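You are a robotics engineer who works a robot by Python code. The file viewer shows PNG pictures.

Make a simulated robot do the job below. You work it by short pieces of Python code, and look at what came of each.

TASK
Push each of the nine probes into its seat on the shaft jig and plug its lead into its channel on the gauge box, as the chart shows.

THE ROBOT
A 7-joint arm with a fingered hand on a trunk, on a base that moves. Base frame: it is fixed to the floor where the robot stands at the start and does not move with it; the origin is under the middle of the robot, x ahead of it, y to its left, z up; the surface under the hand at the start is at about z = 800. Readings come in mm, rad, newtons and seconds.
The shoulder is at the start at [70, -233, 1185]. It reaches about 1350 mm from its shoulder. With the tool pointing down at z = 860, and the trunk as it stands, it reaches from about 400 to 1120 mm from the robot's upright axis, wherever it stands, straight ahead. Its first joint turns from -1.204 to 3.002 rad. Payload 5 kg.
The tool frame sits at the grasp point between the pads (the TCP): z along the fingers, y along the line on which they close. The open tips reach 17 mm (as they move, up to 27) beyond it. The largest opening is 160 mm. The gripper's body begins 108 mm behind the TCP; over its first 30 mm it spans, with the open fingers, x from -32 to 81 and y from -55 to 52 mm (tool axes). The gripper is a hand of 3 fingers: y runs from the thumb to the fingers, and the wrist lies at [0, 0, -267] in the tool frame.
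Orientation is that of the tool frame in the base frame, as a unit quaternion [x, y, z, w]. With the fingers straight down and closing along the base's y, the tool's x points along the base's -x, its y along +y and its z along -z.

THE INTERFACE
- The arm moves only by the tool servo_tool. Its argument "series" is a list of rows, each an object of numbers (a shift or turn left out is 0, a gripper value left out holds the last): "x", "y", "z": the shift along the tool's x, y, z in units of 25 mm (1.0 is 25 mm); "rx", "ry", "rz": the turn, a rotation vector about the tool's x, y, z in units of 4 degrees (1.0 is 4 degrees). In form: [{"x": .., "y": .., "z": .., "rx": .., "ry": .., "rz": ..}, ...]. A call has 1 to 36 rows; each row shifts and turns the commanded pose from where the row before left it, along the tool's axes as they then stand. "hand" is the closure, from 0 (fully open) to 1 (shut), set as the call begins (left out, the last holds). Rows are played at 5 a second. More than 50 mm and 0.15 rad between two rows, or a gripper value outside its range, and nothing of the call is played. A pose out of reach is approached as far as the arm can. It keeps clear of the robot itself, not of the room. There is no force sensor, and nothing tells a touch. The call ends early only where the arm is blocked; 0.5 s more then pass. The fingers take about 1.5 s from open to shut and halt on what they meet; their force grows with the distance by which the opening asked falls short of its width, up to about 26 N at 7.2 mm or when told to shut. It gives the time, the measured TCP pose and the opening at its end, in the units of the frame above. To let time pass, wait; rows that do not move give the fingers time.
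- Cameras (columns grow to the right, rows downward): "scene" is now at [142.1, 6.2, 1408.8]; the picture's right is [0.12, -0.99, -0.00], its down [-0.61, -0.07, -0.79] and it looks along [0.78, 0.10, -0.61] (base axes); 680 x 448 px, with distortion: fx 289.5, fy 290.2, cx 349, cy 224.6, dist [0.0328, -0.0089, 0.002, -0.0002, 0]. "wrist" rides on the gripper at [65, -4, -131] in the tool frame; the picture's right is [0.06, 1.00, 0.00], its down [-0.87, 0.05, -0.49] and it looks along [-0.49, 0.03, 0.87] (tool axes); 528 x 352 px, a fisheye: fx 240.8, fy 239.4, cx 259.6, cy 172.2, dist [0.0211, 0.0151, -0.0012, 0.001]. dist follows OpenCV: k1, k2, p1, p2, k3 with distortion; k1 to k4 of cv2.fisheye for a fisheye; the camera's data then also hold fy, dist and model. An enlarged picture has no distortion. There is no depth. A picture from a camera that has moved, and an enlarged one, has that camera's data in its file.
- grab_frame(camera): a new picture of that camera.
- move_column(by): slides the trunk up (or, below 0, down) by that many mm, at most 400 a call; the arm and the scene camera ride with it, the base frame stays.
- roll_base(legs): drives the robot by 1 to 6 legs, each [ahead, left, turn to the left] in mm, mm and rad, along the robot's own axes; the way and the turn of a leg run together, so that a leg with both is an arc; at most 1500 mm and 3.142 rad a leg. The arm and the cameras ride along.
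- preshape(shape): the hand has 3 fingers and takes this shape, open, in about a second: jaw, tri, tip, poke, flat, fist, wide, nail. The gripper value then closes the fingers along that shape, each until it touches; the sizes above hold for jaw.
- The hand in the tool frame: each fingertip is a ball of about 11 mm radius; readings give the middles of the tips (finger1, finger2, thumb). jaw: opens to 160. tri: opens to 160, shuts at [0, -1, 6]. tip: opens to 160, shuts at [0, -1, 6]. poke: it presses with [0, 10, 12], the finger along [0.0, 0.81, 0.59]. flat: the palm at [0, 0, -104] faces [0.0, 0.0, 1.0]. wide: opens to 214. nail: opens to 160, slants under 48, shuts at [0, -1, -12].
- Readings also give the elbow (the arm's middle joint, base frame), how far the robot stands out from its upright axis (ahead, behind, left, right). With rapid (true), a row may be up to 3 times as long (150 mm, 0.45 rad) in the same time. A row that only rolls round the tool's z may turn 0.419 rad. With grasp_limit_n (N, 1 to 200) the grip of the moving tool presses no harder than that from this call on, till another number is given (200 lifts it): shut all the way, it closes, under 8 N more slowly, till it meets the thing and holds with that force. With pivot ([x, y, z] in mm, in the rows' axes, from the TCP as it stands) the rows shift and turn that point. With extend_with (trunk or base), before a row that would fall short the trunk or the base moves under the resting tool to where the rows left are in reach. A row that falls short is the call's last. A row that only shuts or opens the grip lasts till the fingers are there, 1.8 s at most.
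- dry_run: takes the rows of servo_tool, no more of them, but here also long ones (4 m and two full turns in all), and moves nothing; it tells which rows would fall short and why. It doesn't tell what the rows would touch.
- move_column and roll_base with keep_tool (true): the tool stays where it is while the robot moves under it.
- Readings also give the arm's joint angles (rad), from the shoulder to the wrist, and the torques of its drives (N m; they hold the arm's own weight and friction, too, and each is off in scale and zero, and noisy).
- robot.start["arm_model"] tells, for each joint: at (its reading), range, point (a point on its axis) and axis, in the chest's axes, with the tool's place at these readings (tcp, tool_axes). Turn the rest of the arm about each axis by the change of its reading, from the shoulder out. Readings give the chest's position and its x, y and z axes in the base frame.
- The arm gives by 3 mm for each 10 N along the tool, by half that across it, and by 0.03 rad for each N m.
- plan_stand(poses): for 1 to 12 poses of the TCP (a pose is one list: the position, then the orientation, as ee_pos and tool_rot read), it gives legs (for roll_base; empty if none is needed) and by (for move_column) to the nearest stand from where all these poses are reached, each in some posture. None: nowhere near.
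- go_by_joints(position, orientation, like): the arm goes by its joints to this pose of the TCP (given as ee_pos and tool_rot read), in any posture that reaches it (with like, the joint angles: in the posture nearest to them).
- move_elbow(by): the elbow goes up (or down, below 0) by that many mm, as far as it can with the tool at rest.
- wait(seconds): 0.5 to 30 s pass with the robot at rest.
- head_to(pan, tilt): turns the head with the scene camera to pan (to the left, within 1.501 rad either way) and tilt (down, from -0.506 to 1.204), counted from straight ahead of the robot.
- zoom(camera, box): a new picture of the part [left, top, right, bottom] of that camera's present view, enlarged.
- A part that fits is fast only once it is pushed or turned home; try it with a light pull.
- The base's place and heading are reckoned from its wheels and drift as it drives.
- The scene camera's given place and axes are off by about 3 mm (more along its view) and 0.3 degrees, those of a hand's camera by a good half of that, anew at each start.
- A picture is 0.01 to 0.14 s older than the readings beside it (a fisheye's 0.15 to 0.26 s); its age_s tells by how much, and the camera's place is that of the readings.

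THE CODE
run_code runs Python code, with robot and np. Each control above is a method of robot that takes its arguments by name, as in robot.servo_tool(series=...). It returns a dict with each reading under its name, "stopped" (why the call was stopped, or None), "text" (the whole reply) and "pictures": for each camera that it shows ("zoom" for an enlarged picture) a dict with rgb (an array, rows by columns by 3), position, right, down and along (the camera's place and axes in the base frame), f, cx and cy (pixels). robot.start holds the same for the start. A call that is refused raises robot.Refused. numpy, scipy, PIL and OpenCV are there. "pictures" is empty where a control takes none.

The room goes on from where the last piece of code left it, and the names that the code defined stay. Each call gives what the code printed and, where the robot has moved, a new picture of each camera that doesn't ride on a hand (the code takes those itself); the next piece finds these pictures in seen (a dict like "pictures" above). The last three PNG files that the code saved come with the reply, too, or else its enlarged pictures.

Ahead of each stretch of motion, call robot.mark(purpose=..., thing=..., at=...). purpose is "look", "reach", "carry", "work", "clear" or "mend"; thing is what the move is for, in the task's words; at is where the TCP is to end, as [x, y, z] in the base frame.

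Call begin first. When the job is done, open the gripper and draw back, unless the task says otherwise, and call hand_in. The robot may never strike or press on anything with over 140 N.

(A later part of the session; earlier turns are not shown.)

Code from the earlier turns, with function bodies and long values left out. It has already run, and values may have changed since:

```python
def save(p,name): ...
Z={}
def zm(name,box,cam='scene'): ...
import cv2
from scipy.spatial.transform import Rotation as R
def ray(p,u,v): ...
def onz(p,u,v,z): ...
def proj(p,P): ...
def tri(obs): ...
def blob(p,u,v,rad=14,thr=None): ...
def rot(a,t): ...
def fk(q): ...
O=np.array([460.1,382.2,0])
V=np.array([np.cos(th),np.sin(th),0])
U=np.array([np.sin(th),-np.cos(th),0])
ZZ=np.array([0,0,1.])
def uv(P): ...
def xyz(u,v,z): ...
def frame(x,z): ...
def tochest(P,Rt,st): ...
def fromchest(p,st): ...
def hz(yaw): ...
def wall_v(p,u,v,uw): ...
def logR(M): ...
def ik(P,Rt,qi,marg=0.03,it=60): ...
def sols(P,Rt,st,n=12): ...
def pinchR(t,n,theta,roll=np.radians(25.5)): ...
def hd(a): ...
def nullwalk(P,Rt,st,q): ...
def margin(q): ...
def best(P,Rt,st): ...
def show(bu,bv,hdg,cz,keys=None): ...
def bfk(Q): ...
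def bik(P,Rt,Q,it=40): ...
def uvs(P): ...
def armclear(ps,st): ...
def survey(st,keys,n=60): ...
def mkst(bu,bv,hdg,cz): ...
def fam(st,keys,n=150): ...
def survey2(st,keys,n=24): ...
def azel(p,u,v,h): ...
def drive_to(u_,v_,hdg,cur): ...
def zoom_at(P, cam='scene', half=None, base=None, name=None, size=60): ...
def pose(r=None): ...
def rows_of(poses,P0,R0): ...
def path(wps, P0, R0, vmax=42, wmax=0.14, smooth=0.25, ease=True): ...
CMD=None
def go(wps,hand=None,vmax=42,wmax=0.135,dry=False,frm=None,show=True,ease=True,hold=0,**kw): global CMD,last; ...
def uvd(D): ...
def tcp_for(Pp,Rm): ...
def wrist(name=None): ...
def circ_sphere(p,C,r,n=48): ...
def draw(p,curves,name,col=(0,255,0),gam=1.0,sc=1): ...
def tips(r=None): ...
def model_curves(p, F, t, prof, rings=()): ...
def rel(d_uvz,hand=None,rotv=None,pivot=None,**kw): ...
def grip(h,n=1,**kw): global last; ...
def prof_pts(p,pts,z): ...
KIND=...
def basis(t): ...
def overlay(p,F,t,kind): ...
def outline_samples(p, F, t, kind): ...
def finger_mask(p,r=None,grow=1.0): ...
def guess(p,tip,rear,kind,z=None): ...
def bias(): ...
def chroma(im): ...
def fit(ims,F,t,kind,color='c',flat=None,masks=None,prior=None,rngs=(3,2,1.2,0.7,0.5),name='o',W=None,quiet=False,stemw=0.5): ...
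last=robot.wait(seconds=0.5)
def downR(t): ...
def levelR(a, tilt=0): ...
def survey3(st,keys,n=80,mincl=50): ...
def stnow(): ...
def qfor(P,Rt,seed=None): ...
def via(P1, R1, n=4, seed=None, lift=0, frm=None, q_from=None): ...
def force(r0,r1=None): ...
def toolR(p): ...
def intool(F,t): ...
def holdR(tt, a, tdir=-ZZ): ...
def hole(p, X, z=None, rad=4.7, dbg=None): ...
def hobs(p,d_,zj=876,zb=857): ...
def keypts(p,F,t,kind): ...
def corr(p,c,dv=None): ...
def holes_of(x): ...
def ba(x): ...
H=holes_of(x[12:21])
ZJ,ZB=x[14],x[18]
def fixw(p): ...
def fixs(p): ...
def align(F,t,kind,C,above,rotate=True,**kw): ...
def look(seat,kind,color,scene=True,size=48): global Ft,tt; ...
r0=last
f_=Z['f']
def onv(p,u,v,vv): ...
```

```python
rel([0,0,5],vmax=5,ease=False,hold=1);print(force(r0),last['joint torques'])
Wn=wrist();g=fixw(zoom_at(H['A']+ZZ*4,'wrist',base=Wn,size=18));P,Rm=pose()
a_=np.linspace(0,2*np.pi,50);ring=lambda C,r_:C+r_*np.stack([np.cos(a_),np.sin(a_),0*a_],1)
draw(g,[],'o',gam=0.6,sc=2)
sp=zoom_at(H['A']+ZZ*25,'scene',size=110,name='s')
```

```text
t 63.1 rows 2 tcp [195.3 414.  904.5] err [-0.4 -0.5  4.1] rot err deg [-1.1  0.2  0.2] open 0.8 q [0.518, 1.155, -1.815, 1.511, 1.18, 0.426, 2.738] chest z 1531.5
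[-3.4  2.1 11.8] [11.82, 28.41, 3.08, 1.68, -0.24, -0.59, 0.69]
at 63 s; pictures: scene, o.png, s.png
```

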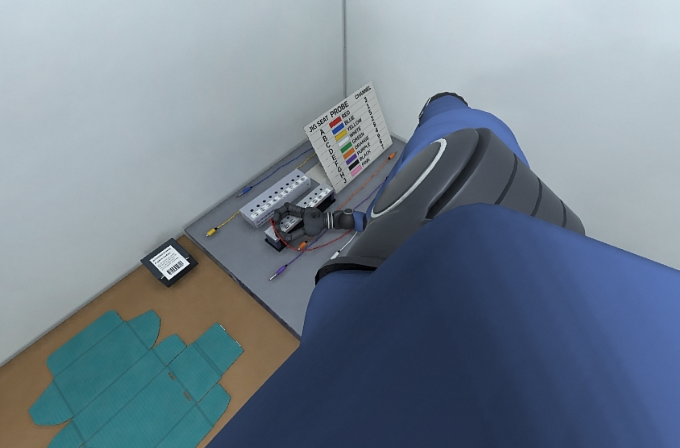

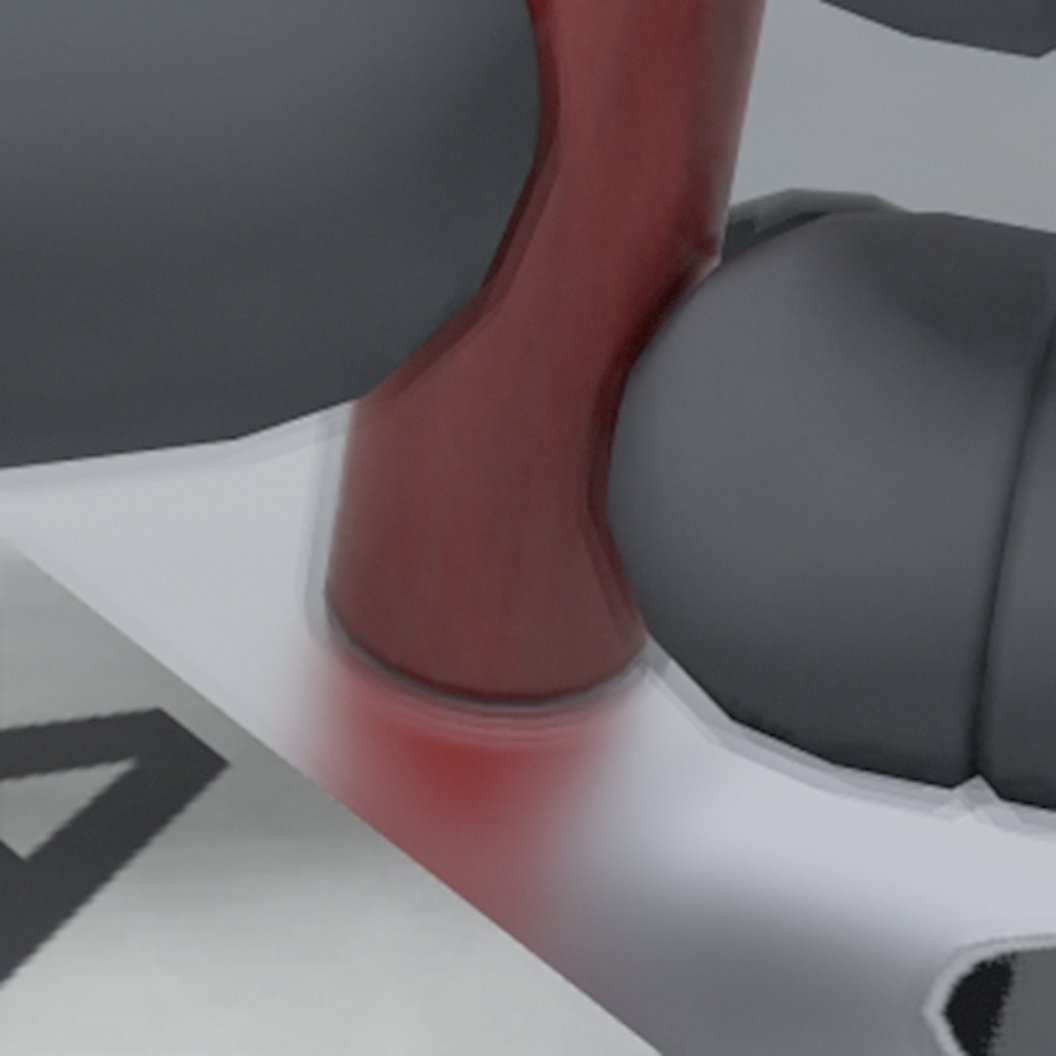

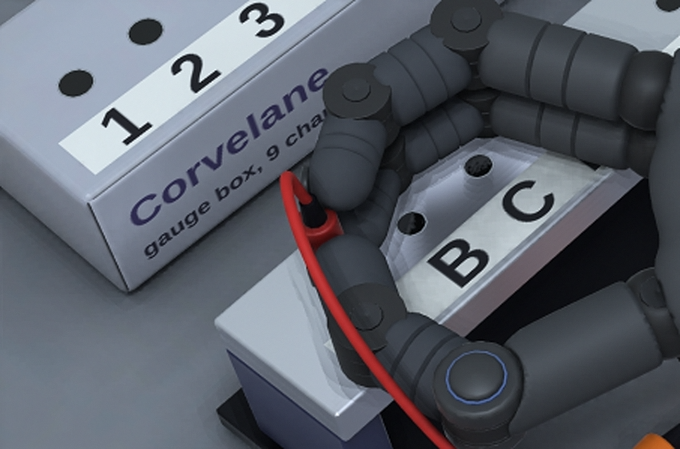

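```python
rel([0,0,8],vmax=5,ease=False,hold=1);print(force(r0),last['joint torques'],last['fingertips'])
Wn=wrist();g=fixw(zoom_at(H['A']+ZZ*4,'wrist',base=Wn,size=18));draw(g,[],'o',gam=0.6,sc=1)
```

```text
t 63.9 rows 3 tcp [194.9 413.4 909.1] err [-0.8 -1.   0.7] rot err deg [-0.2  0.2  0.2] open 0.5 q [0.511, 1.157, -1.808, 1.515, 1.19, 0.431, 2.745] chest z 1531.4
[-1.4  0.9 -7.5] [23.02, 31.81, 13.55, 6.43, 5.78, 1.12, 0.38] [[15.3, 10.0, -11.7], [-14.4, 11.5, -11.0], [-0.5, -15.3, -12.3]]
at 64 s; pictures: scene, o.png
```

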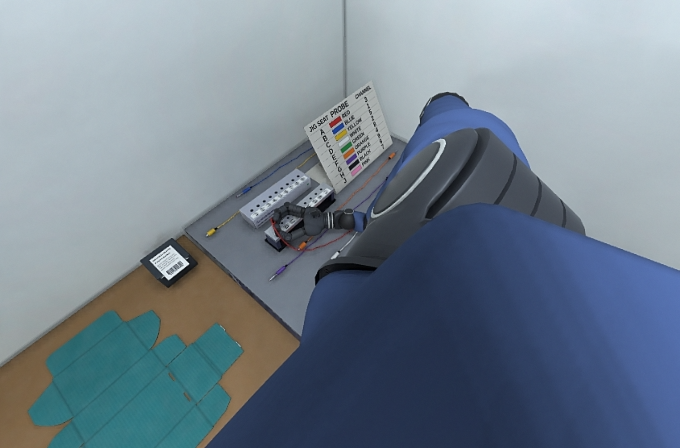

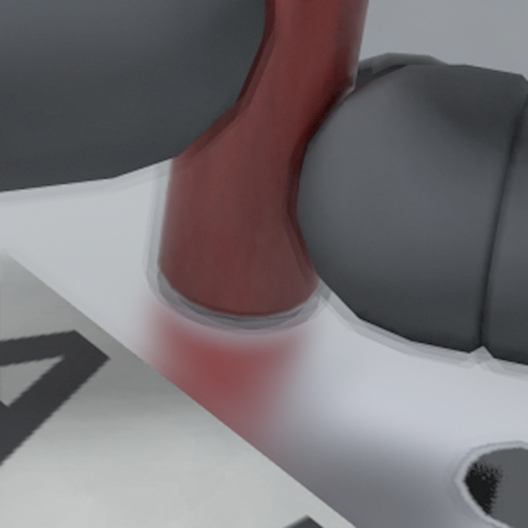

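```python
def gapview(C,name='o',size=14):
    Wn=wrist();g=fixw(zoom_at(C+ZZ*2,'wrist',base=Wn,size=size));draw(g,[],name,gam=0.6,sc=1);return g
g1_=gapview(H['A'],'o1')
rel([0,0,-3],vmax=5,ease=False,hold=1);print(force(r0),last['joint torques'],last['fingertips'])
g2_=gapview(H['A'],'o2')
for g in (g1_,g2_): print(uv(hole(g,H['B'])[0]) if 0 else '',g['f'])
F,t,C=look('A','probe','red',scene=False)
```

```text
t 64.3 rows 2 tcp [194.8 413.5 909.6] err [-0.8 -0.9  4.2] rot err deg [ 0.2 -0.1  0. ] open 0.5 q [0.506, 1.15, -1.803, 1.506, 1.199, 0.435, 2.752] chest z 1530.3
[-0.9 -0.   2.4] [17.7, 28.88, 9.51, 4.28, 2.66, 0.25, 0.4] [[15.3, 10.0, -11.7], [-14.4, 11.5, -11.0], [-0.5, -15.3, -12.3]]
 1969.7
 1969.7
fit F [200.  410.8 881.5] t [-0.014, 0.046, -0.999] yaw 107.3 n [79] rms 0.05
in tool: F [-27.7  -0.5  -7.7] t [-0.998, -0.059, -0.03] roll -3.4 tilt -1.7 dist [('9.6', 's 43.4'), ('11.8', 's 13.9'), ('17.3', 's 26.1')]
tip [199.6 412.3 848.5] hole [197.4 413.7 875.4] r 5.52 q 0.44 tip-hole [  2.2  -1.4 -27. ]
at 64 s; pictures: scene, o1.png, o2.png, o.png
```

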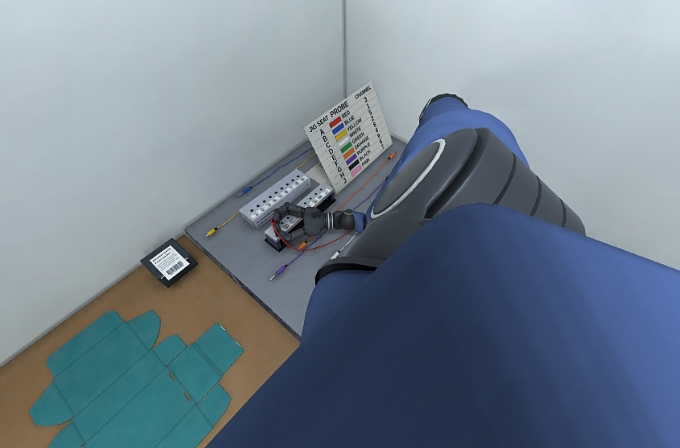

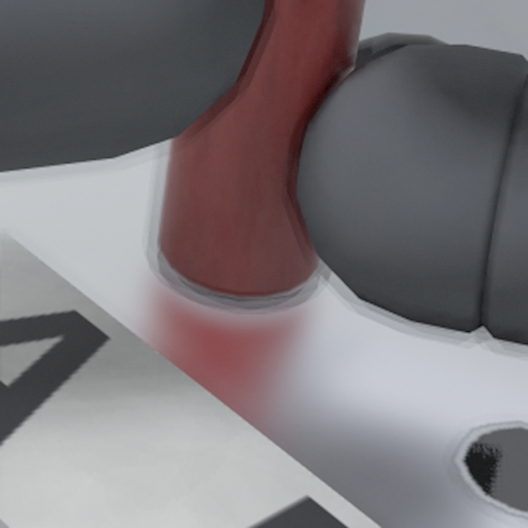

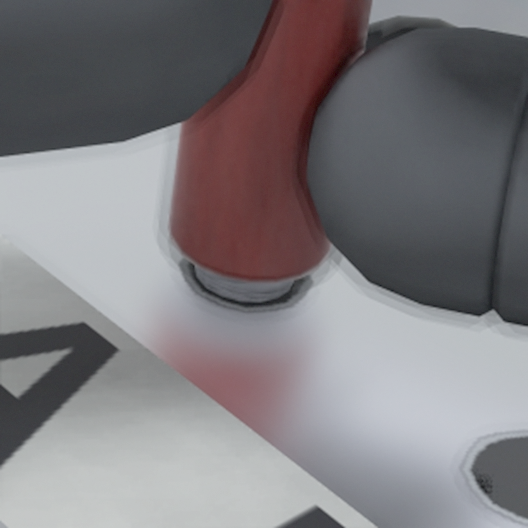

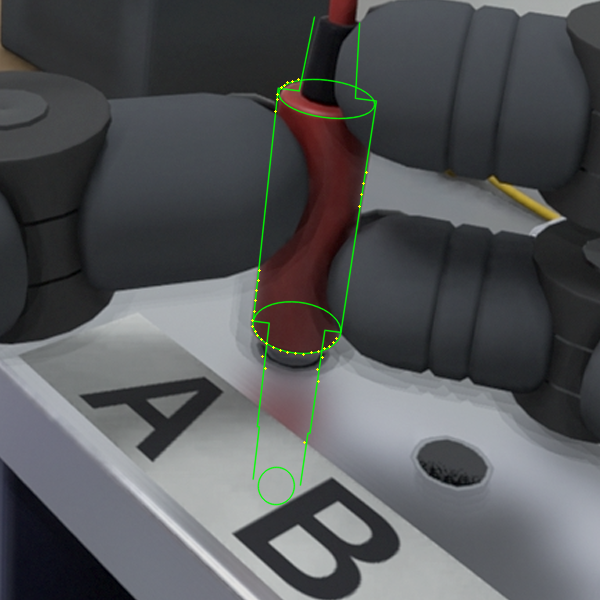

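```python
robot.mark(purpose='mend',thing='red probe',at=(np.array(last['ee_pos'])+[0,0,30]).round().tolist())
rel([0,0,33],vmax=12,hold=2);r0=last;print(last['joint torques'])
F,t,C=look('A','probe','red',scene=False)
```

```text
t 65.8 rows 7 tcp [196.3 413.4 939.2] err [ 0.7 -1.1  0.8] rot err deg [ 0.2 -0.1  0. ] open 0.4 q [0.527, 1.204, -1.796, 1.588, 1.159, 0.429, 2.721] chest z 1530.1
[17.17, 30.86, 9.95, 5.18, 3.41, 0.67, 0.43]
fit F [200.4 411.7 911.6] t [0.03, -0.01, -0.999] yaw -18.9 n [124] rms 0.06
in tool: F [-27.3  -0.5  -6.1] t [-0.993, -0.067, -0.101] roll -3.8 tilt -5.8 dist [('12.5', 's 42.4'), ('12.8', 's 13.1'), ('17.1', 's 25.6')]
tip [201.4 411.4 878.6] hole [198.7 413.  875.4] r 5.30 q 0.69 tip-hole [ 2.7 -1.6  3.1]
at 66 s; pictures: scene, o.png
```

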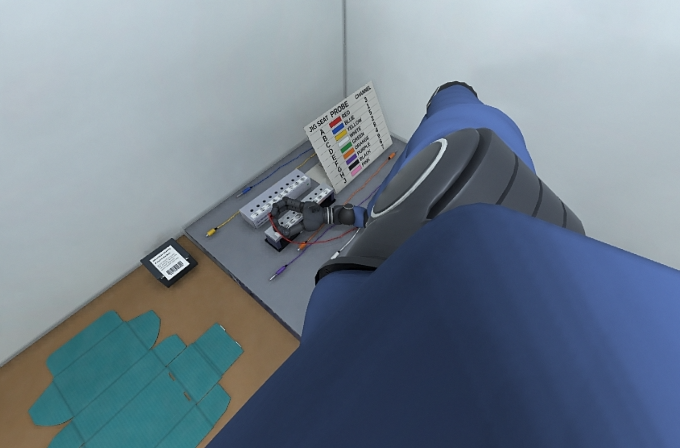

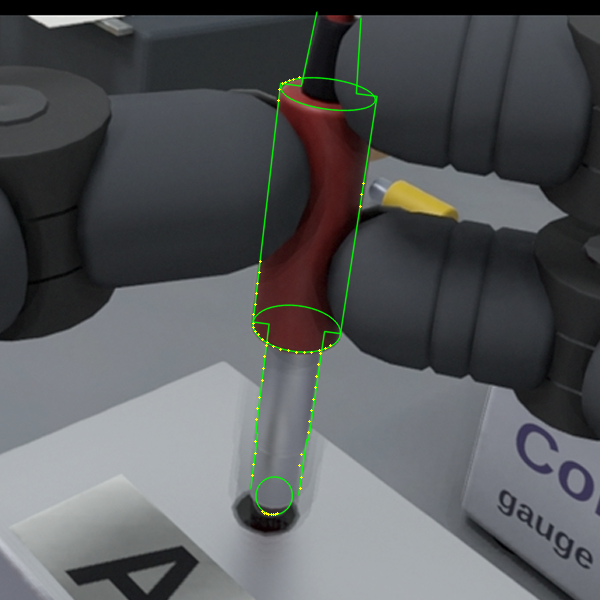

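```python
def insert(F,t,kind,C,over=9.5,above=1.5,vdown=9,dxy=(0,0)):
    K=KIND[kind];tip=F+t*K['tip'];ax=np.cross(t,-ZZ);dR=R.from_rotvec(ax).as_matrix();P0,R0=CMD;Pm,_=pose();off=Pm-tip
    P1=P0+(C+ZZ*above+dxy[0]*U+dxy[1]*V-tip)+dR@off-off;R1=dR@R0
    print('shift',uvd(C+ZZ*above-tip),'turn %.1f'%np.degrees(np.linalg.norm(ax)))
    return go([(P1+ZZ*2,R1),(P1+ZZ*1.5,R1),(P1-ZZ*(above+K['tip']+over),R1)],vmax=vdown,wmax=0.03,hold=1)
robot.mark(purpose='work',thing='red probe into seat A',at=(np.array(last['ee_pos'])-[0,0,36]).round().tolist())
align(F,t,'probe',C,2.5,vmax=6,wmax=0.03)
rel([0,0,-31],vmax=9);print(force(r0),last['joint torques'])
for i in range(5):
    rel([0,0,-3],vmax=5,ease=False);f=force(r0);print(f,last['joint torques'],last['fingertips'])
    if f[2]>21: break
last=robot.wait(seconds=0.5);print(force(r0))
g=gapview(H['A'],'o1')
```

```text
shift [-2.7  1.6 -0.6] turn 1.8
t 66.9 rows 3 tcp [193.  414.8 940.3] err [-1.8 -0.7  2.4] rot err deg [-0.3 -0.1  0.2] open 0.4 q [0.515, 1.189, -1.785, 1.569, 1.185, 0.438, 2.742] chest z 1530.1
!! stopped in row 5: the arm was blocked; the commanded pose is now the measured one ['stopped in row 5: the arm was blocked; the commanded pose is now the measured one']
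t 68.3 rows 5 tcp [195.3 426.  932.4] err [ 0.6 10.5 25.5] rot err deg [ 0.7 -1.4 -0.1] open 0.0 q [0.473, 1.164, -1.721, 1.531, 1.192, 0.459, 2.752] chest z 1528.8
[-0.8  0.1  0.2] [17.56, 31.16, 9.75, 4.13, 3.42, 0.58, 0.64]
t 69.2 rows 1 tcp [192.5 424.  932.1] err [-2.8 -1.9  2.7] rot err deg [-0.  -0.1  0.1] open 0.0 q [0.469, 1.159, -1.719, 1.524, 1.196, 0.463, 2.756] chest z 1529.0
[ 0.9 -1.1  0.4] [18.13, 30.91, 9.97, 5.96, 3.24, 0.56, 0.44] [[15.7, 13.5, -8.6], [-14.8, 12.3, -10.1], [0.1, -13.4, -11.4]]
t 69.9 rows 1 tcp [192.8 424.6 929.2] err [-2.5 -1.4  2.8] rot err deg [-0.  -0.1  0.1] open 0.0 q [0.466, 1.154, -1.717, 1.517, 1.197, 0.463, 2.758] chest z 1529.0
[ 0.5 -1.3  0.5] [17.67, 31.0, 10.34, 5.53, 3.24, 0.47, 0.53] [[15.7, 13.5, -8.6], [-14.8, 12.3, -10.1], [0.1, -13.4, -11.4]]
t 70.9 rows 1 tcp [193.5 424.8 926.3] err [-1.8 -1.2  2.9] rot err deg [ 0.  -0.1 -0.2] open 0.0 q [0.463, 1.148, -1.716, 1.506, 1.201, 0.464, 2.761] chest z 1529.0
[ 0.6 -1.   0.3] [18.52, 31.0, 9.99, 5.37, 3.27, 0.57, 0.44] [[15.7, 13.5, -8.6], [-14.8, 12.3, -10.1], [0.1, -13.4, -11.4]]
t 71.4 rows 1 tcp [193.2 424.3 923.1] err [-2.1 -1.6  2.7] rot err deg [ 0.  -0.1 -0.2] open 0.0 q [0.459, 1.145, -1.712, 1.499, 1.204, 0.468, 2.766] chest z 1529.0
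[ 0.1 -0.8  1.3] [17.08, 30.79, 9.71, 4.9, 3.01, 0.46, 0.4] [[15.7, 13.5, -8.6], [-14.8, 12.3, -10.1], [0.1, -13.4, -11.4]]
t 71.7 rows 1 tcp [193.  423.9 923. ] err [-2.3 -2.   5.6] rot err deg [ 0.1 -0.3  0. ] open 0.0 q [0.456, 1.143, -1.712, 1.497, 1.208, 0.468, 2.765] chest z 1529.4
[ 0.3 -0.2  7.2] [13.31, 29.54, 6.67, 3.98, 1.1, 0.15, 0.43] [[15.7, 13.5, -8.6], [-14.8, 12.3, -10.1], [0.1, -13.4, -11.4]]
[-0.  -1.1  8.3]
at 72 s; pictures: scene, o1.png
```

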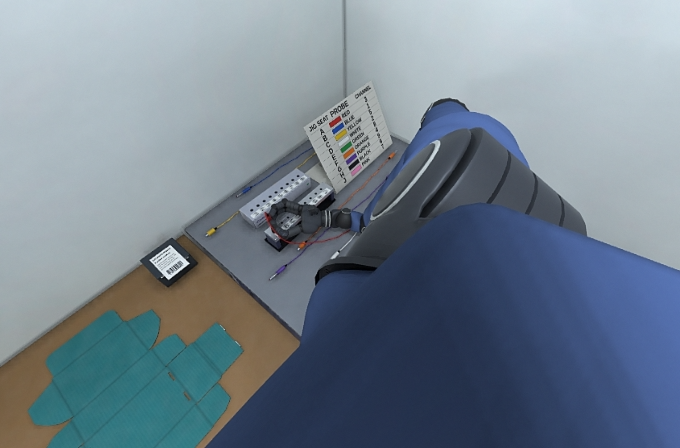

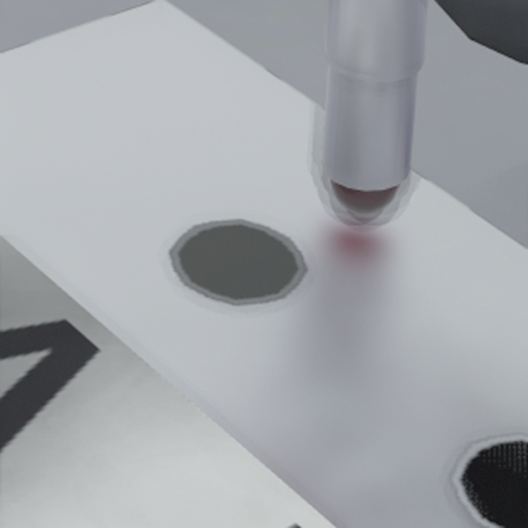

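```python
rel([0,0,9],vmax=6,hold=2);r0=last;print(last['fingertips'],last['joint torques'])
Wn=wrist();P,Rm=pose();kB=fixw(zoom_at(P-ZZ*15,'wrist',base=Wn,size=50,name='kB'))
sB=fixs(zoom_at(P-ZZ*15+np.array([0,4,0]),'scene',size=70,name='sB'))
for c_ in 'ABC': print(c_,uv(hole(kB,H[c_])[0]),uv(H[c_]))
```

```text
t 73.4 rows 5 tcp [194.1 423.9 929.1] err [-1.2 -2.   2.7] rot err deg [-0. -0. -0.] open 0.0 q [0.459, 1.155, -1.71, 1.517, 1.196, 0.466, 2.758] chest z 1529.4
[[15.7, 13.5, -8.6], [-14.8, 12.3, -10.1], [0.1, -13.4, -11.4]] [18.32, 30.99, 10.45, 5.17, 3.31, 0.7, 0.42]
A [199.4 412.9 875.4] [199.1 412.7 875.4]
B [229.7 412.5 875.4] [229.3 412.4 875.4]
C [262.  413.6 875.4] [259.6 412.1 875.4]
at 73 s; pictures: scene, kB.png, sB.png
```

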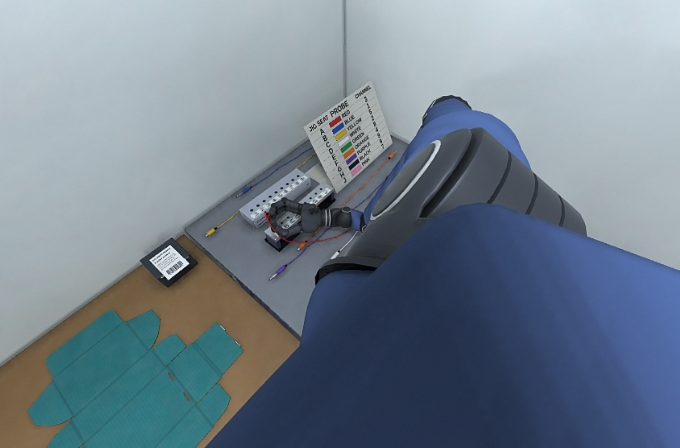

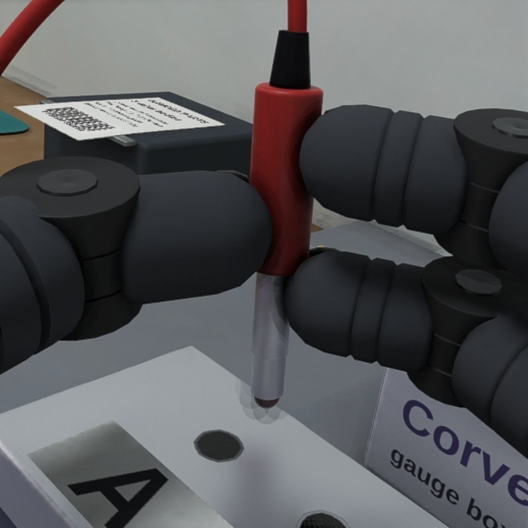

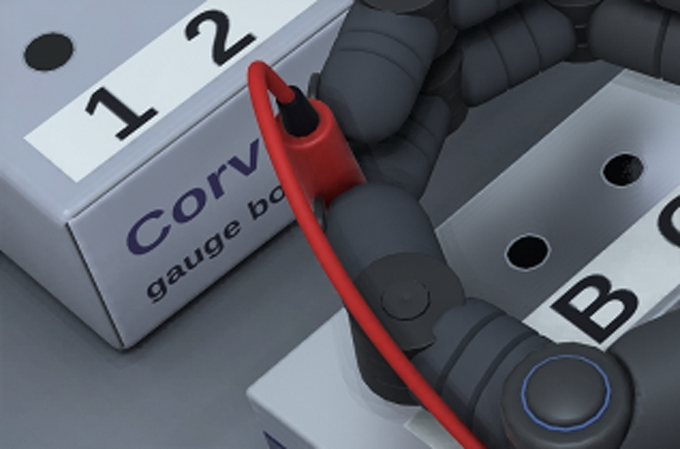

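```python
hAg=hole(g,H['A'])[0];bc=onz(g,364,196,ZJ+2.8);print('ball on plate rel. hole',uvd(bc-hAg),'tool then',uv(g['position']-kB['position']+O))
P,Rm=pose();F=P+Rm@np.array([-11.5,0,-6]);t=Rm@np.array([-1,0.06,-0.05])
Fw,tw_=fit([kB],F,t,'probe','red',masks=[finger_mask(kB)],rngs=(5,3,2,1.2,.7,.5),name=None);intool(Fw,tw_);hA=hole(kB,H['A'])[0];print('ball-hole',uvd(Fw+30.2*tw_-hA))
m=finger_mask(sB);mm=np.zeros(m.shape,np.uint8);cv2.polylines(mm,[np.array([(292,92),(258,65),(258,100),(290,200),(345,290),(420,390)],np.int32)],False,1,26);m[mm>0]=0
Fs,ts_=fit([kB,sB],Fw,tw_,'probe','red',masks=[finger_mask(kB),m],name='o');intool(Fs,ts_);print('ball-hole',uvd(Fs+30.2*ts_-hA))
print('scene holes',uv(hole(sB,H['B'])[0]),uv(hole(sB,H['C'])[0]))
```

```text
ball on plate rel. hole [ 2.2 11.4  2.8] tool then [-2.  -0.9 -5.2]
fit F [197.6 424.5 914.9] t [0.098, -0.001, -0.995] yaw -0.8 n [130] rms 0.06
in tool: F [-14.    1.7  -3.8] t [-0.982, -0.01, -0.19] roll -0.6 tilt -11.0 dist [('15.5', 's 28.4'), ('12.2', 's -1.9'), ('18.3', 's 12.3')]
ball-hole [ 1.1 11.6  9.4]
fit F [197.7 424.3 915. ] t [0.092, 0.002, -0.996] yaw 1.2 n [127, 35] rms 0.08
in tool: F [-13.9   1.7  -3.9] t [-0.983, -0.012, -0.184] roll -0.7 tilt -10.6 dist [('15.2', 's 28.4'), ('12.1', 's -1.9'), ('18.2', 's 12.2')]
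ball-hole [ 1.1 11.5  9.5]
scene holes [229.2 412.5 875.4] [259.4 412.2 875.4]
at 73 s; pictures: o.png
```

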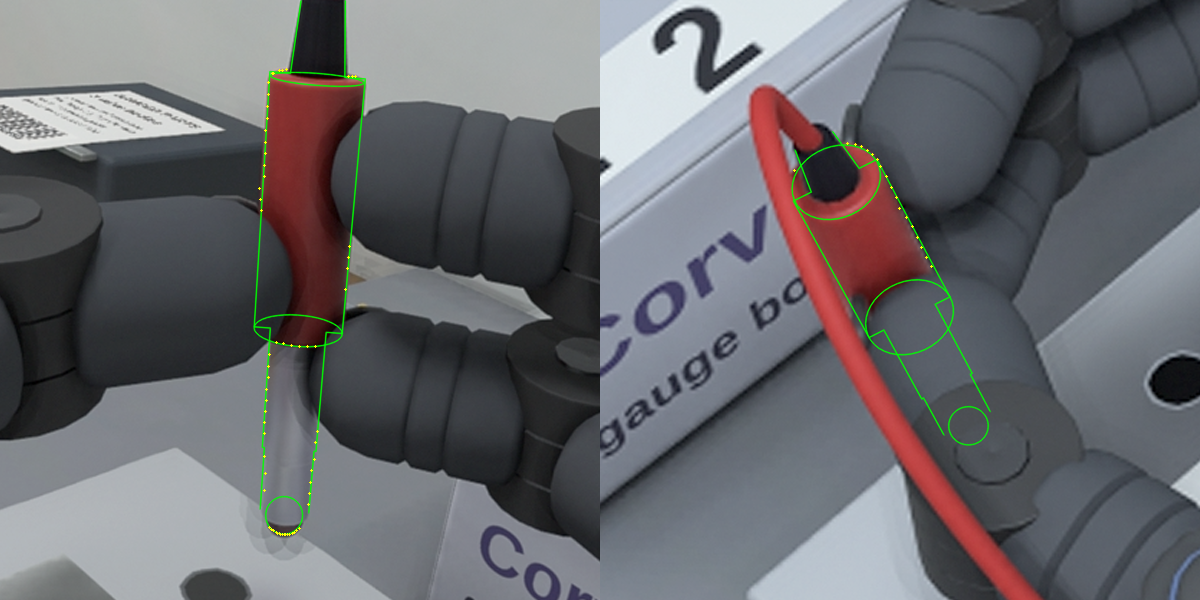

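```python
def joints_uv(q=None):
    q=np.array(q if q is not None else last['joint angles']);ps=fk(q)[2];C=np.array(last['chest position']);A=np.array(last['chest axes']).T
    return [uv(C+A@p_) for p_ in ps[3:6]]+[uv(C+A@fk(q)[0])]
print(joints_uv(),uv(last['ee_pos']))
print(joints_uv([0.518,1.152,-1.817,1.504,1.182,0.426,2.74]))
zm('arm',[250,150,420,290])
```

```text
[array([ 545. ,   36.2, 1291.9]), array([411.6, 144.8, 902.3]), array([380.1, 233.5, 900.3]), array([192.9, 420.6, 933.2])] [194.1 423.9 929.1]
[array([ 542.9,   46.7, 1296.3]), array([420. , 137.9, 898.8]), array([385.1, 225.1, 891.5]), array([196.4, 413.1, 905.2])]
at 73 s; pictures: arm.png
```

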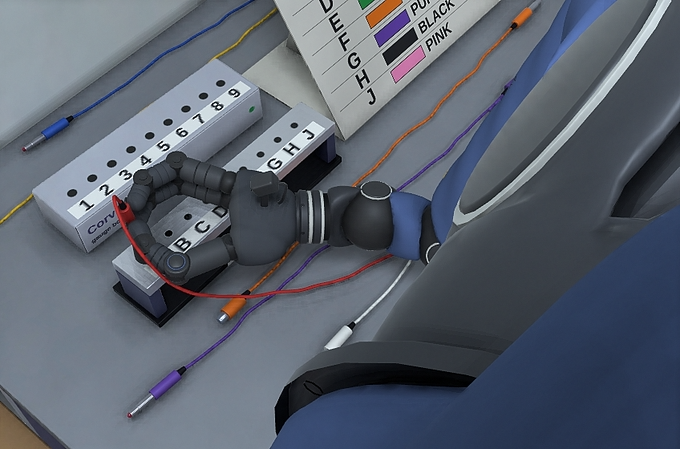

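```python
class Stop(Exception): pass
_go=go
def go(*a,**k):
    r=_go(*a,**k)
    if isinstance(r,dict) and r['stopped']: raise Stop(r['stopped'])
    return r
Ft,tt=intool(Fs,ts_)
tip=Fs+33*ts_+U*0.5;want=-ZZ+hd(135)*(-0.03);want/=np.linalg.norm(want)
rel(uvd(hA+ZZ*2.5-tip),rotv=np.cross(ts_,want),pivot=tip,vmax=6,wmax=0.03,hold=2);r0=last
F,t,C=look('A','probe','red',scene=False)
draw(Z['lw'],[],'o2',gam=0.7,sc=2)
```

```text
in tool: F [-13.9   1.7  -3.9] t [-0.983, -0.012, -0.184] roll -0.7 tilt -10.6 dist [('15.2', 's 28.4'), ('12.1', 's -1.9'), ('18.2', 's 12.2')]
t 74.7 rows 6 tcp [196.  413.1 924.1] err [-0.8 -2.4  1.5] rot err deg [ 0.   0.  -0.3] open 0.0 q [0.346, 1.138, -1.58, 1.504, 1.197, 0.501, 2.815] chest z 1529.9
fit F [197.5 415.3 911.3] t [0.04, -0.034, -0.999] yaw -39.9 n [126] rms 0.05
in tool: F [-12.7   2.4  -1.4] t [-0.979, -0.007, -0.205] roll -0.4 tilt -11.8 dist [('16.8', 's 26.4'), ('12.8', 's -3.7'), ('20.2', 's 10.4')]
tip [198.8 414.2 878.4] hole [199.  413.1 875.4] r 5.23 q 0.56 tip-hole [-0.1  1.1  2.9]
at 75 s; pictures: scene, o.png, o2.png
```

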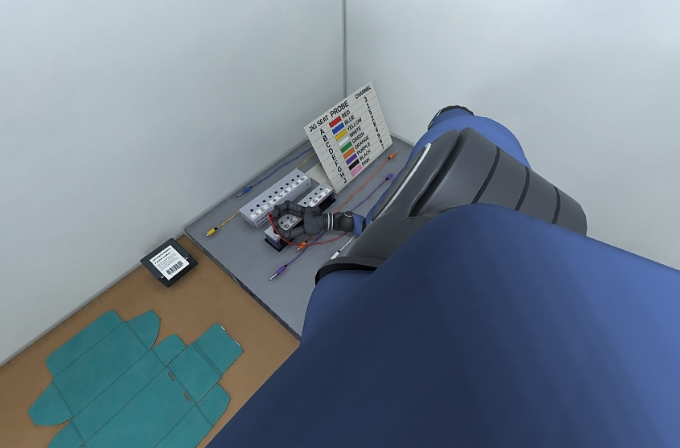

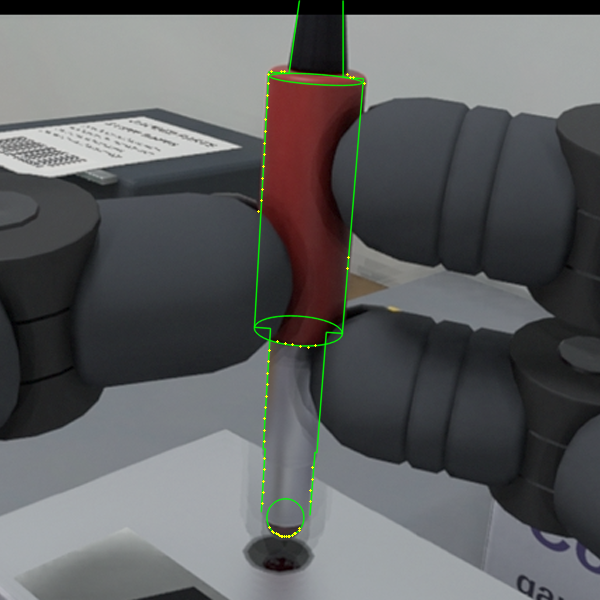

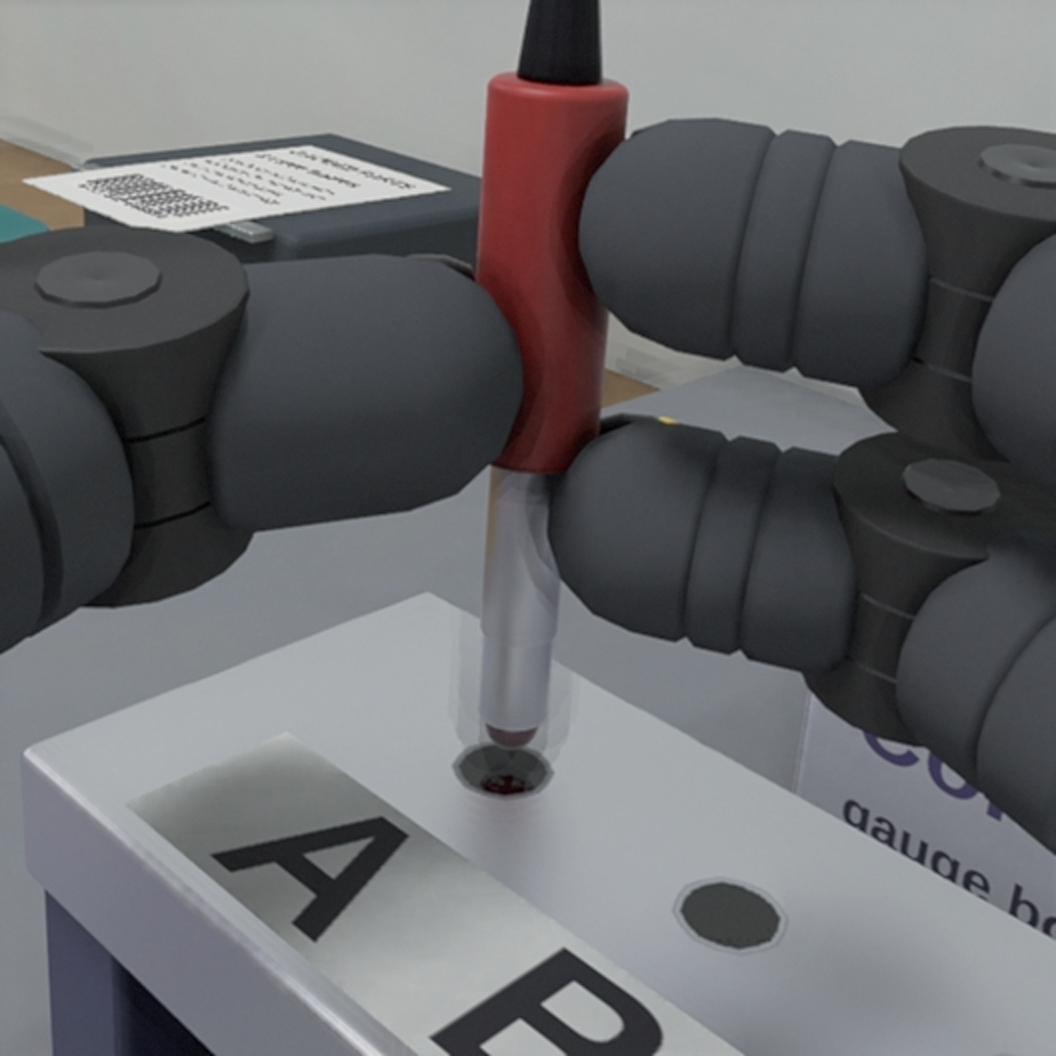

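```python
robot.mark(purpose='work',thing='red probe into seat A',at=(np.array(last['ee_pos'])-[0,0,20]).round().tolist())
P0,R0=CMD;D=0.4*U-1.4*V
go([(P0+D,R0),(P0+D-ZZ*8,R0)],vmax=4,hold=1);f=force(r0);print(f)
if f[2]<3:
    rel([0,0,-11],vmax=6,hold=1);print(force(r0))
F,t,C=look('A','probe','red',scene=False)
```

```text
t 75.9 rows 5 tcp [195.3 410.7 916.8] err [-1.9 -3.4  2.2] rot err deg [-0.6  0.1 -0.1] open 0.0 q [0.342, 1.131, -1.578, 1.492, 1.194, 0.501, 2.81] chest z 1529.3
[ 0.  -0.2  4. ]
fit F [198.9 411.8 904.5] t [0.022, -0.006, -1.0] yaw -15.2 n [95] rms 0.05
in tool: F [-12.    3.1  -3.5] t [-0.987, -0.005, -0.164] roll -0.3 tilt -9.4 dist [('14.0', 's 26.5'), ('11.0', 's -3.8'), ('19.3', 's 10.5')]
tip [199.6 411.6 871.5] hole [199.7 411.9 875.4] r 5.24 q 0.56 tip-hole [-0.1 -0.3 -3.9]
at 76 s; pictures: scene, o.png
```

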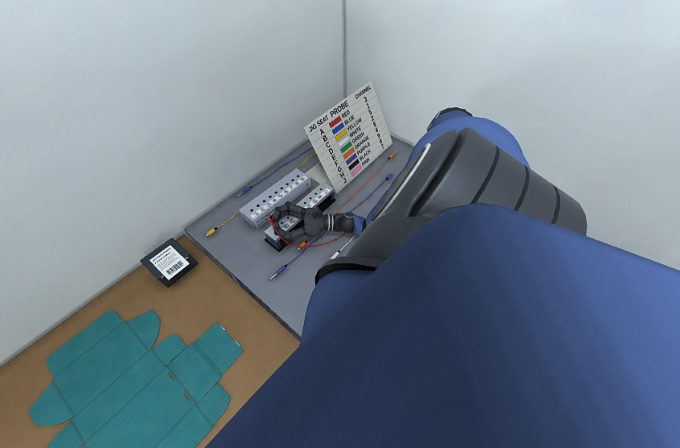

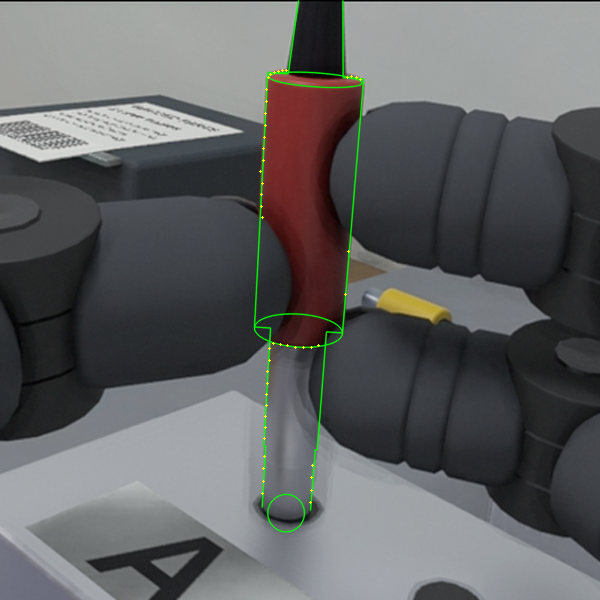

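```python
rel([0,-0.6,-12],vmax=5,hold=1);print(force(r0),last['joint torques'])
F,t,C=look('A','probe','red',scene=False)
```

```text
t 76.9 rows 5 tcp [195.  411.5 911.9] err [-2.2 -2.   9.3] rot err deg [-3.3  0.3 -0.6] open 0.0 q [0.304, 1.145, -1.515, 1.511, 1.117, 0.503, 2.752] chest z 1529.3
[-2.5  1.9 26.5] [-0.39, 28.19, -3.12, -1.38, -4.66, -1.83, 1.23]
fit F [197.1 412.8 901. ] t [-0.061, 0.127, -0.99] yaw 115.7 n [91] rms 0.07
in tool: F [-10.9   2.   -1.6] t [-1.0, 0.002, 0.03] roll 0.1 tilt 1.7 dist [('13.1', 's 26.8'), ('13.4', 's -3.7'), ('18.0', 's 11.3')]
tip [195.1 417.  868.3] hole [197.3 414.4 875.4] r 5.24 q 0.46 tip-hole [-2.2  2.6 -7.1]
at 77 s; pictures: scene, o.png
```

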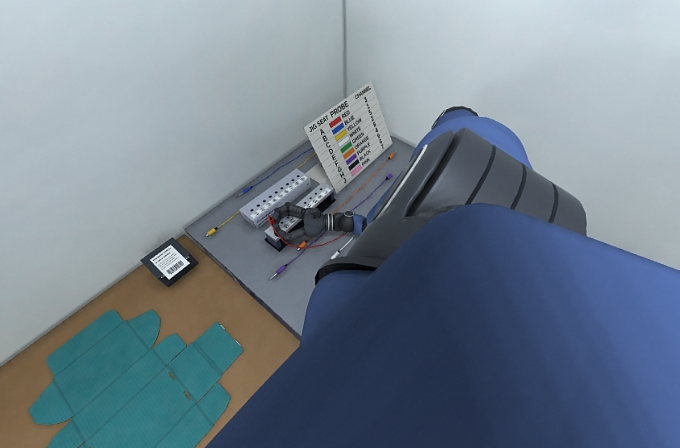

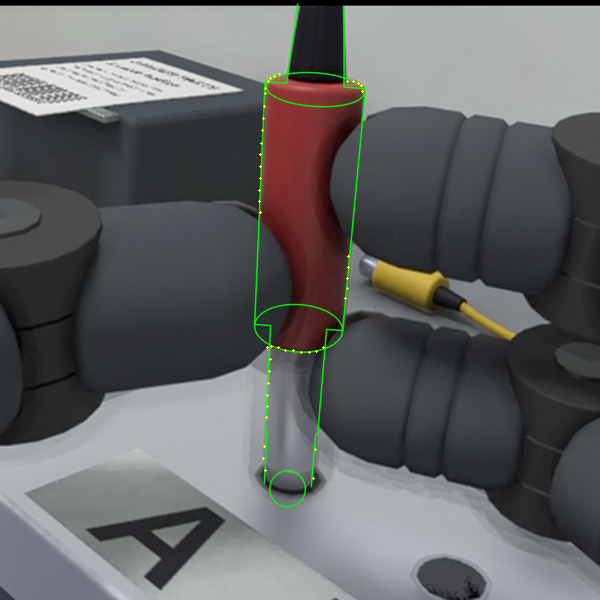

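```python
robot.mark(purpose='mend',thing='red probe',at=xyz(195.3,415,918).round().tolist())
rel([0,0,9],vmax=6,ease=False);print(force(r0))
tt2=np.array([-1,-0.055,-0.03]);tt2/=np.linalg.norm(tt2)
Rl=holdR(tt2,135);B=-0.8*U-2.2*V+2*ZZ
go([(xyz(195.3,414.8,918)-B,Rl)],hand=0.935,vmax=5,wmax=0.035,hold=3);print(force(r0),last['fingertips'])
Wn=wrist();P,Rm=pose();kB=fixw(zoom_at(P-ZZ*15,'wrist',base=Wn,size=50,name='kB'))
sB=fixs(zoom_at(P-ZZ*15+np.array([0,4,0]),'scene',size=70,name='sB'))
```

```text
t 77.8 rows 2 tcp [194.8 411.6 914.8] err [-2.3 -1.9  3.2] rot err deg [-1.9  0.4 -0.4] open 0.0 q [0.293, 1.141, -1.504, 1.51, 1.134, 0.513, 2.773] chest z 1529.3
[-1.3  2.1  7.9]
t 79.6 rows 9 tcp [194.  415.2 917.7] err [-2.1 -1.8  1.7] rot err deg [ 0.   0.1 -0.4] open 11.5 q [0.335, 1.204, -1.531, 1.592, 1.012, 0.463, 2.688] chest z 1528.8
[0.3 0.  0.1] [[15.1, 14.4, -11.8], [-14.9, 16.1, -12.0], [-0.3, -17.9, -14.5]]
at 80 s; pictures: scene, kB.png, sB.png
```

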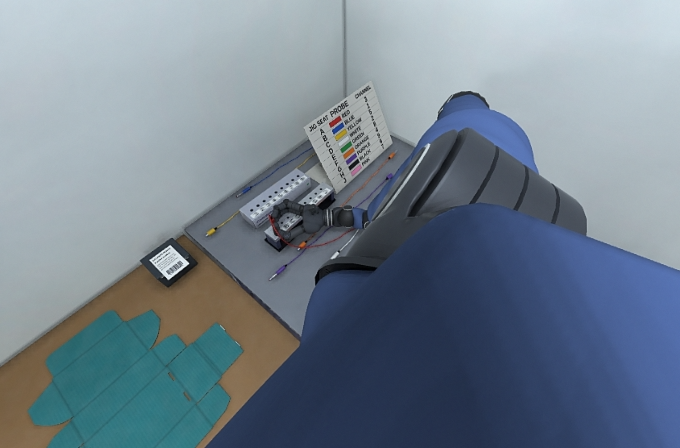

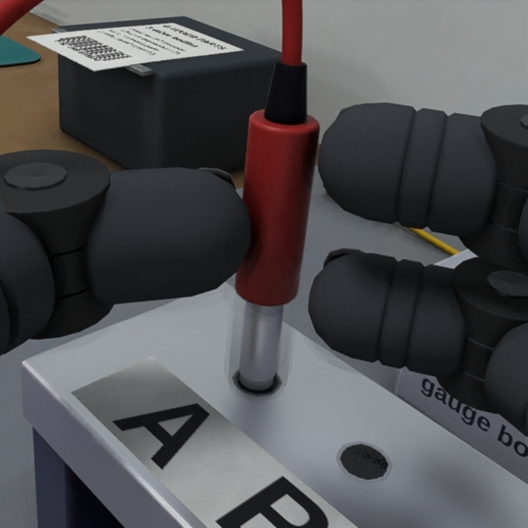

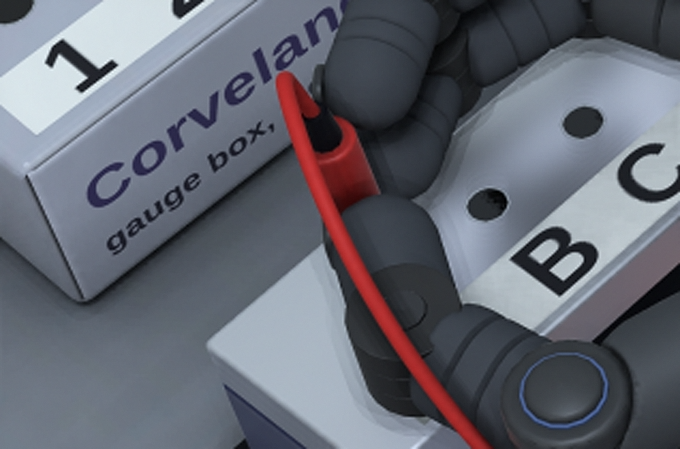

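```python
r0=last
hA=hole(kB,H['A'])[0]
def thru(C): return lambda F_,t_: 1.5*np.cross(C-F_,t_)
m=finger_mask(sB);mm=np.zeros(m.shape,np.uint8);cv2.polylines(mm,[np.array([(312,110),(285,75),(290,130),(330,230),(400,345),(480,445)],np.int32)],False,1,26);m[mm>0]=0
F,t=fit([kB,sB],hA+ZZ*20,-ZZ,'probe','red',masks=[finger_mask(kB),m],prior=thru(hA),rngs=(4,3,2,1.2,.7,.5));intool(F,t);print(uvd(F-hA),uv(hA))
```

```text
fit F [198.2 412.5 898.8] t [0.027, 0.002, -1.0] yaw 3.9 n [119, 30] rms 0.09
in tool: F [-18.7   0.1  -5.5] t [-0.998, -0.033, -0.047] roll -1.9 tilt -2.7 dist [('15.4', 's 34.0'), ('17.3', 's 4.1'), ('21.0', 's 17.4')]
[-0.5 -0.  23.4] [198.7 412.5 875.4]
at 80 s; pictures: o.png
```

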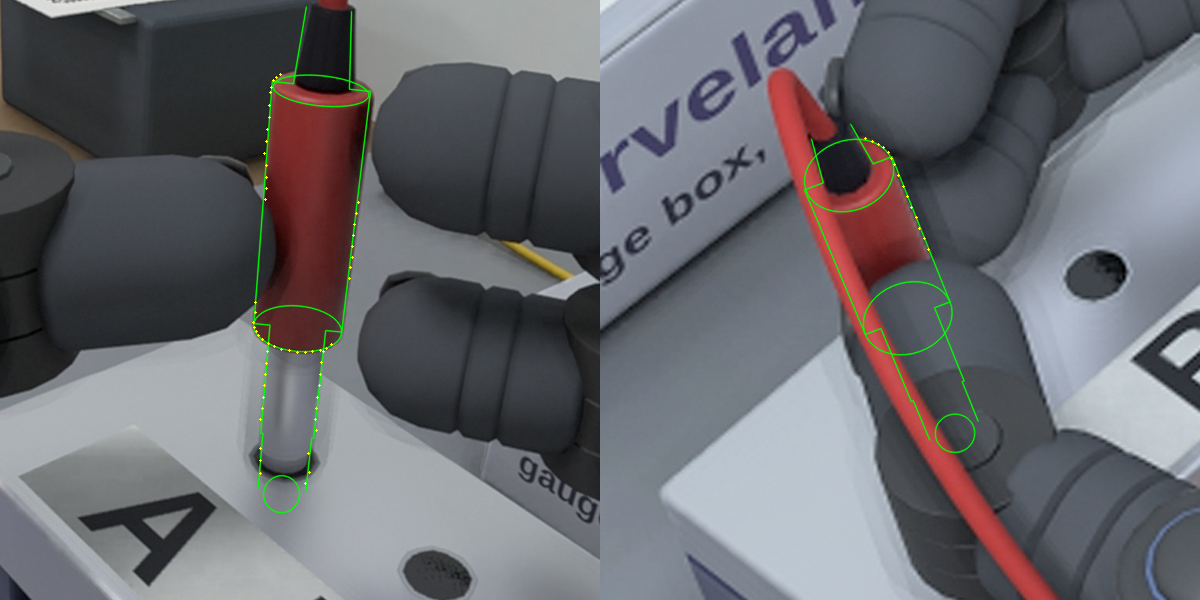

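```python
robot.mark(purpose='work',thing='red probe into seat A',at=xyz(195,415,906).round().tolist())
tt2=np.array([-1,-0.078,-0.045]);tt2/=np.linalg.norm(tt2);Rl=holdR(tt2,135);B=bias()
go([(hA+ZZ*23.4-Rl@np.array([-31.5,-1.3,-5.6])-B,Rl)],vmax=6,wmax=0.03)
grip(1.0,grasp_limit_n=24);print(force(r0))
rel([0,0,-22],vmax=7);print(force(r0),last['joint torques'])
for i in range(5):
    rel([0,0,-3],vmax=5,ease=False);f=force(r0);print(f,last['joint torques'],last['fingertips'])
    if f[2]>21: break
last=robot.wait(seconds=0.5);print(force(r0))
g=gapview(H['A'],'o1')
F,t,C=look('A','probe','red',scene=False) if 0 else (0,0,0)
```

```text
t 80.7 rows 4 tcp [196.8 414.9 929.7] err [-0.3 -1.5  0.8] rot err deg [ 0.2  0.  -0.1] open 11.5 q [0.333, 1.216, -1.524, 1.607, 1.023, 0.468, 2.672] chest z 1528.8
t 81.6 open 3.2 [[14.6, 12.1, -12.0], [-14.2, 12.5, -11.6], [0.4, -15.2, -13.0]] tcp [196.3 414.5 929.5] tq [15.63, 33.86, 11.58, 6.02, 3.41, 0.42, 0.37] None
[-1.  -0.6 -0.2]
t 83.1 rows 5 tcp [196.6 415.7 913.5] err [-0.5 -0.7  6.6] rot err deg [ 0.1  0.1 -0.1] open 1.3 q [0.319, 1.185, -1.515, 1.56, 1.03, 0.483, 2.683] chest z 1528.9
[-0.9 -3.1  9.4] [12.83, 31.82, 7.62, 2.8, 0.65, -0.95, 0.32]
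t 83.7 rows 1 tcp [196.1 414.9 910. ] err [-1.  -1.4  6.1] rot err deg [ 0.1  0.1 -0. ] open 1.3 q [0.318, 1.182, -1.513, 1.553, 1.03, 0.485, 2.683] chest z 1528.9
[ 0.2 -3.9 11.3] [11.86, 30.7, 7.72, 2.54, -0.01, -1.05, 0.31] [[15.0, 10.1, -11.9], [-14.7, 11.1, -12.7], [-0.3, -15.6, -11.6]]
t 84.1 rows 1 tcp [195.5 413.5 908.8] err [-1.6 -2.9  7.9] rot err deg [ 0.1  0.2 -0.2] open 1.3 q [0.314, 1.176, -1.511, 1.546, 1.031, 0.487, 2.684] chest z 1529.6
[-0.2 -3.6 13.5] [11.41, 31.71, 6.64, 1.89, -0.69, -1.27, 0.25] [[15.0, 10.1, -11.9], [-14.7, 11.1, -12.7], [-0.3, -15.6, -11.6]]
t 84.5 rows 1 tcp [194.7 414.4 906. ] err [-2.3 -2.   8.1] rot err deg [ 0.1  0.1 -0.2] open 1.3 q [0.314, 1.175, -1.51, 1.543, 1.033, 0.489, 2.684] chest z 1529.8
[-0.9 -2.7 18. ] [8.05, 30.08, 3.57, 0.25, -2.02, -1.67, 0.32] [[15.0, 10.1, -11.9], [-14.7, 11.1, -12.7], [-0.3, -15.6, -11.6]]
t 85.0 rows 1 tcp [195.5 414.6 904.9] err [-1.6 -1.8 10. ] rot err deg [-0.3  0.  -0.2] open 1.4 q [0.314, 1.173, -1.51, 1.541, 1.03, 0.487, 2.681] chest z 1529.3
[-1.4 -2.4 23.1] [6.16, 29.78, 0.52, -1.31, -3.57, -2.19, 0.44] [[15.1, 10.8, -12.0], [-14.7, 11.1, -12.7], [-0.3, -15.6, -11.6]]
[-1.8 -2.3 22.4]
at 85 s; pictures: scene, o1.png
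```

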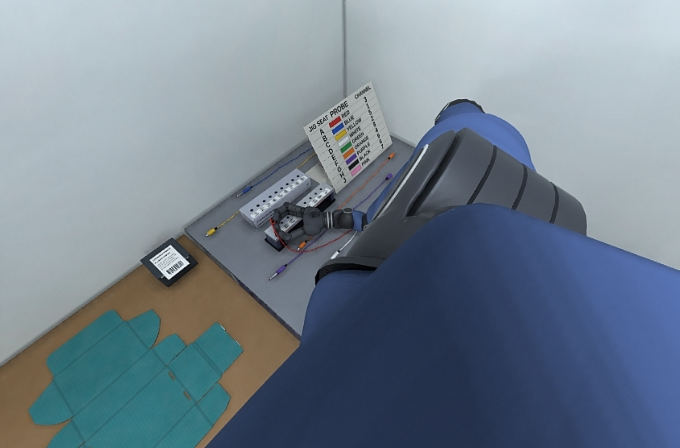

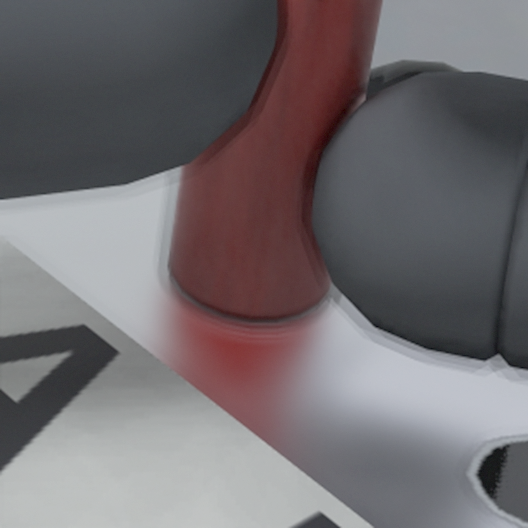

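```python
rel([0,0,7],vmax=8,ease=False);print(force(r0))
rel([0,0,3],vmax=8,ease=False,hand=1.0,grasp_limit_n=6,hold=2);print(force(r0),last['fingertips'])
g=gapview(H['A'],'o1')
```

```text
t 85.9 rows 1 tcp [195.6 414.6 905. ] err [-1.5 -1.8  3.1] rot err deg [-0.4  0.4 -0.1] open 1.4 q [0.314, 1.18, -1.51, 1.553, 1.021, 0.483, 2.677] chest z 1528.1
[-2.2 -2.3  3.2]
t 86.9 rows 3 tcp [196.6 415.3 905.7] err [-0.4 -1.   0.8] rot err deg [-0.2  0.2 -0.2] open 0.9 q [0.311, 1.18, -1.508, 1.553, 1.026, 0.485, 2.676] chest z 1529.8
[-0.9 -1.1 -5.7] [[15.2, 10.5, -11.1], [-16.0, 10.9, -11.1], [-0.3, -15.6, -11.6]]
at 87 s; pictures: scene, o1.png
```

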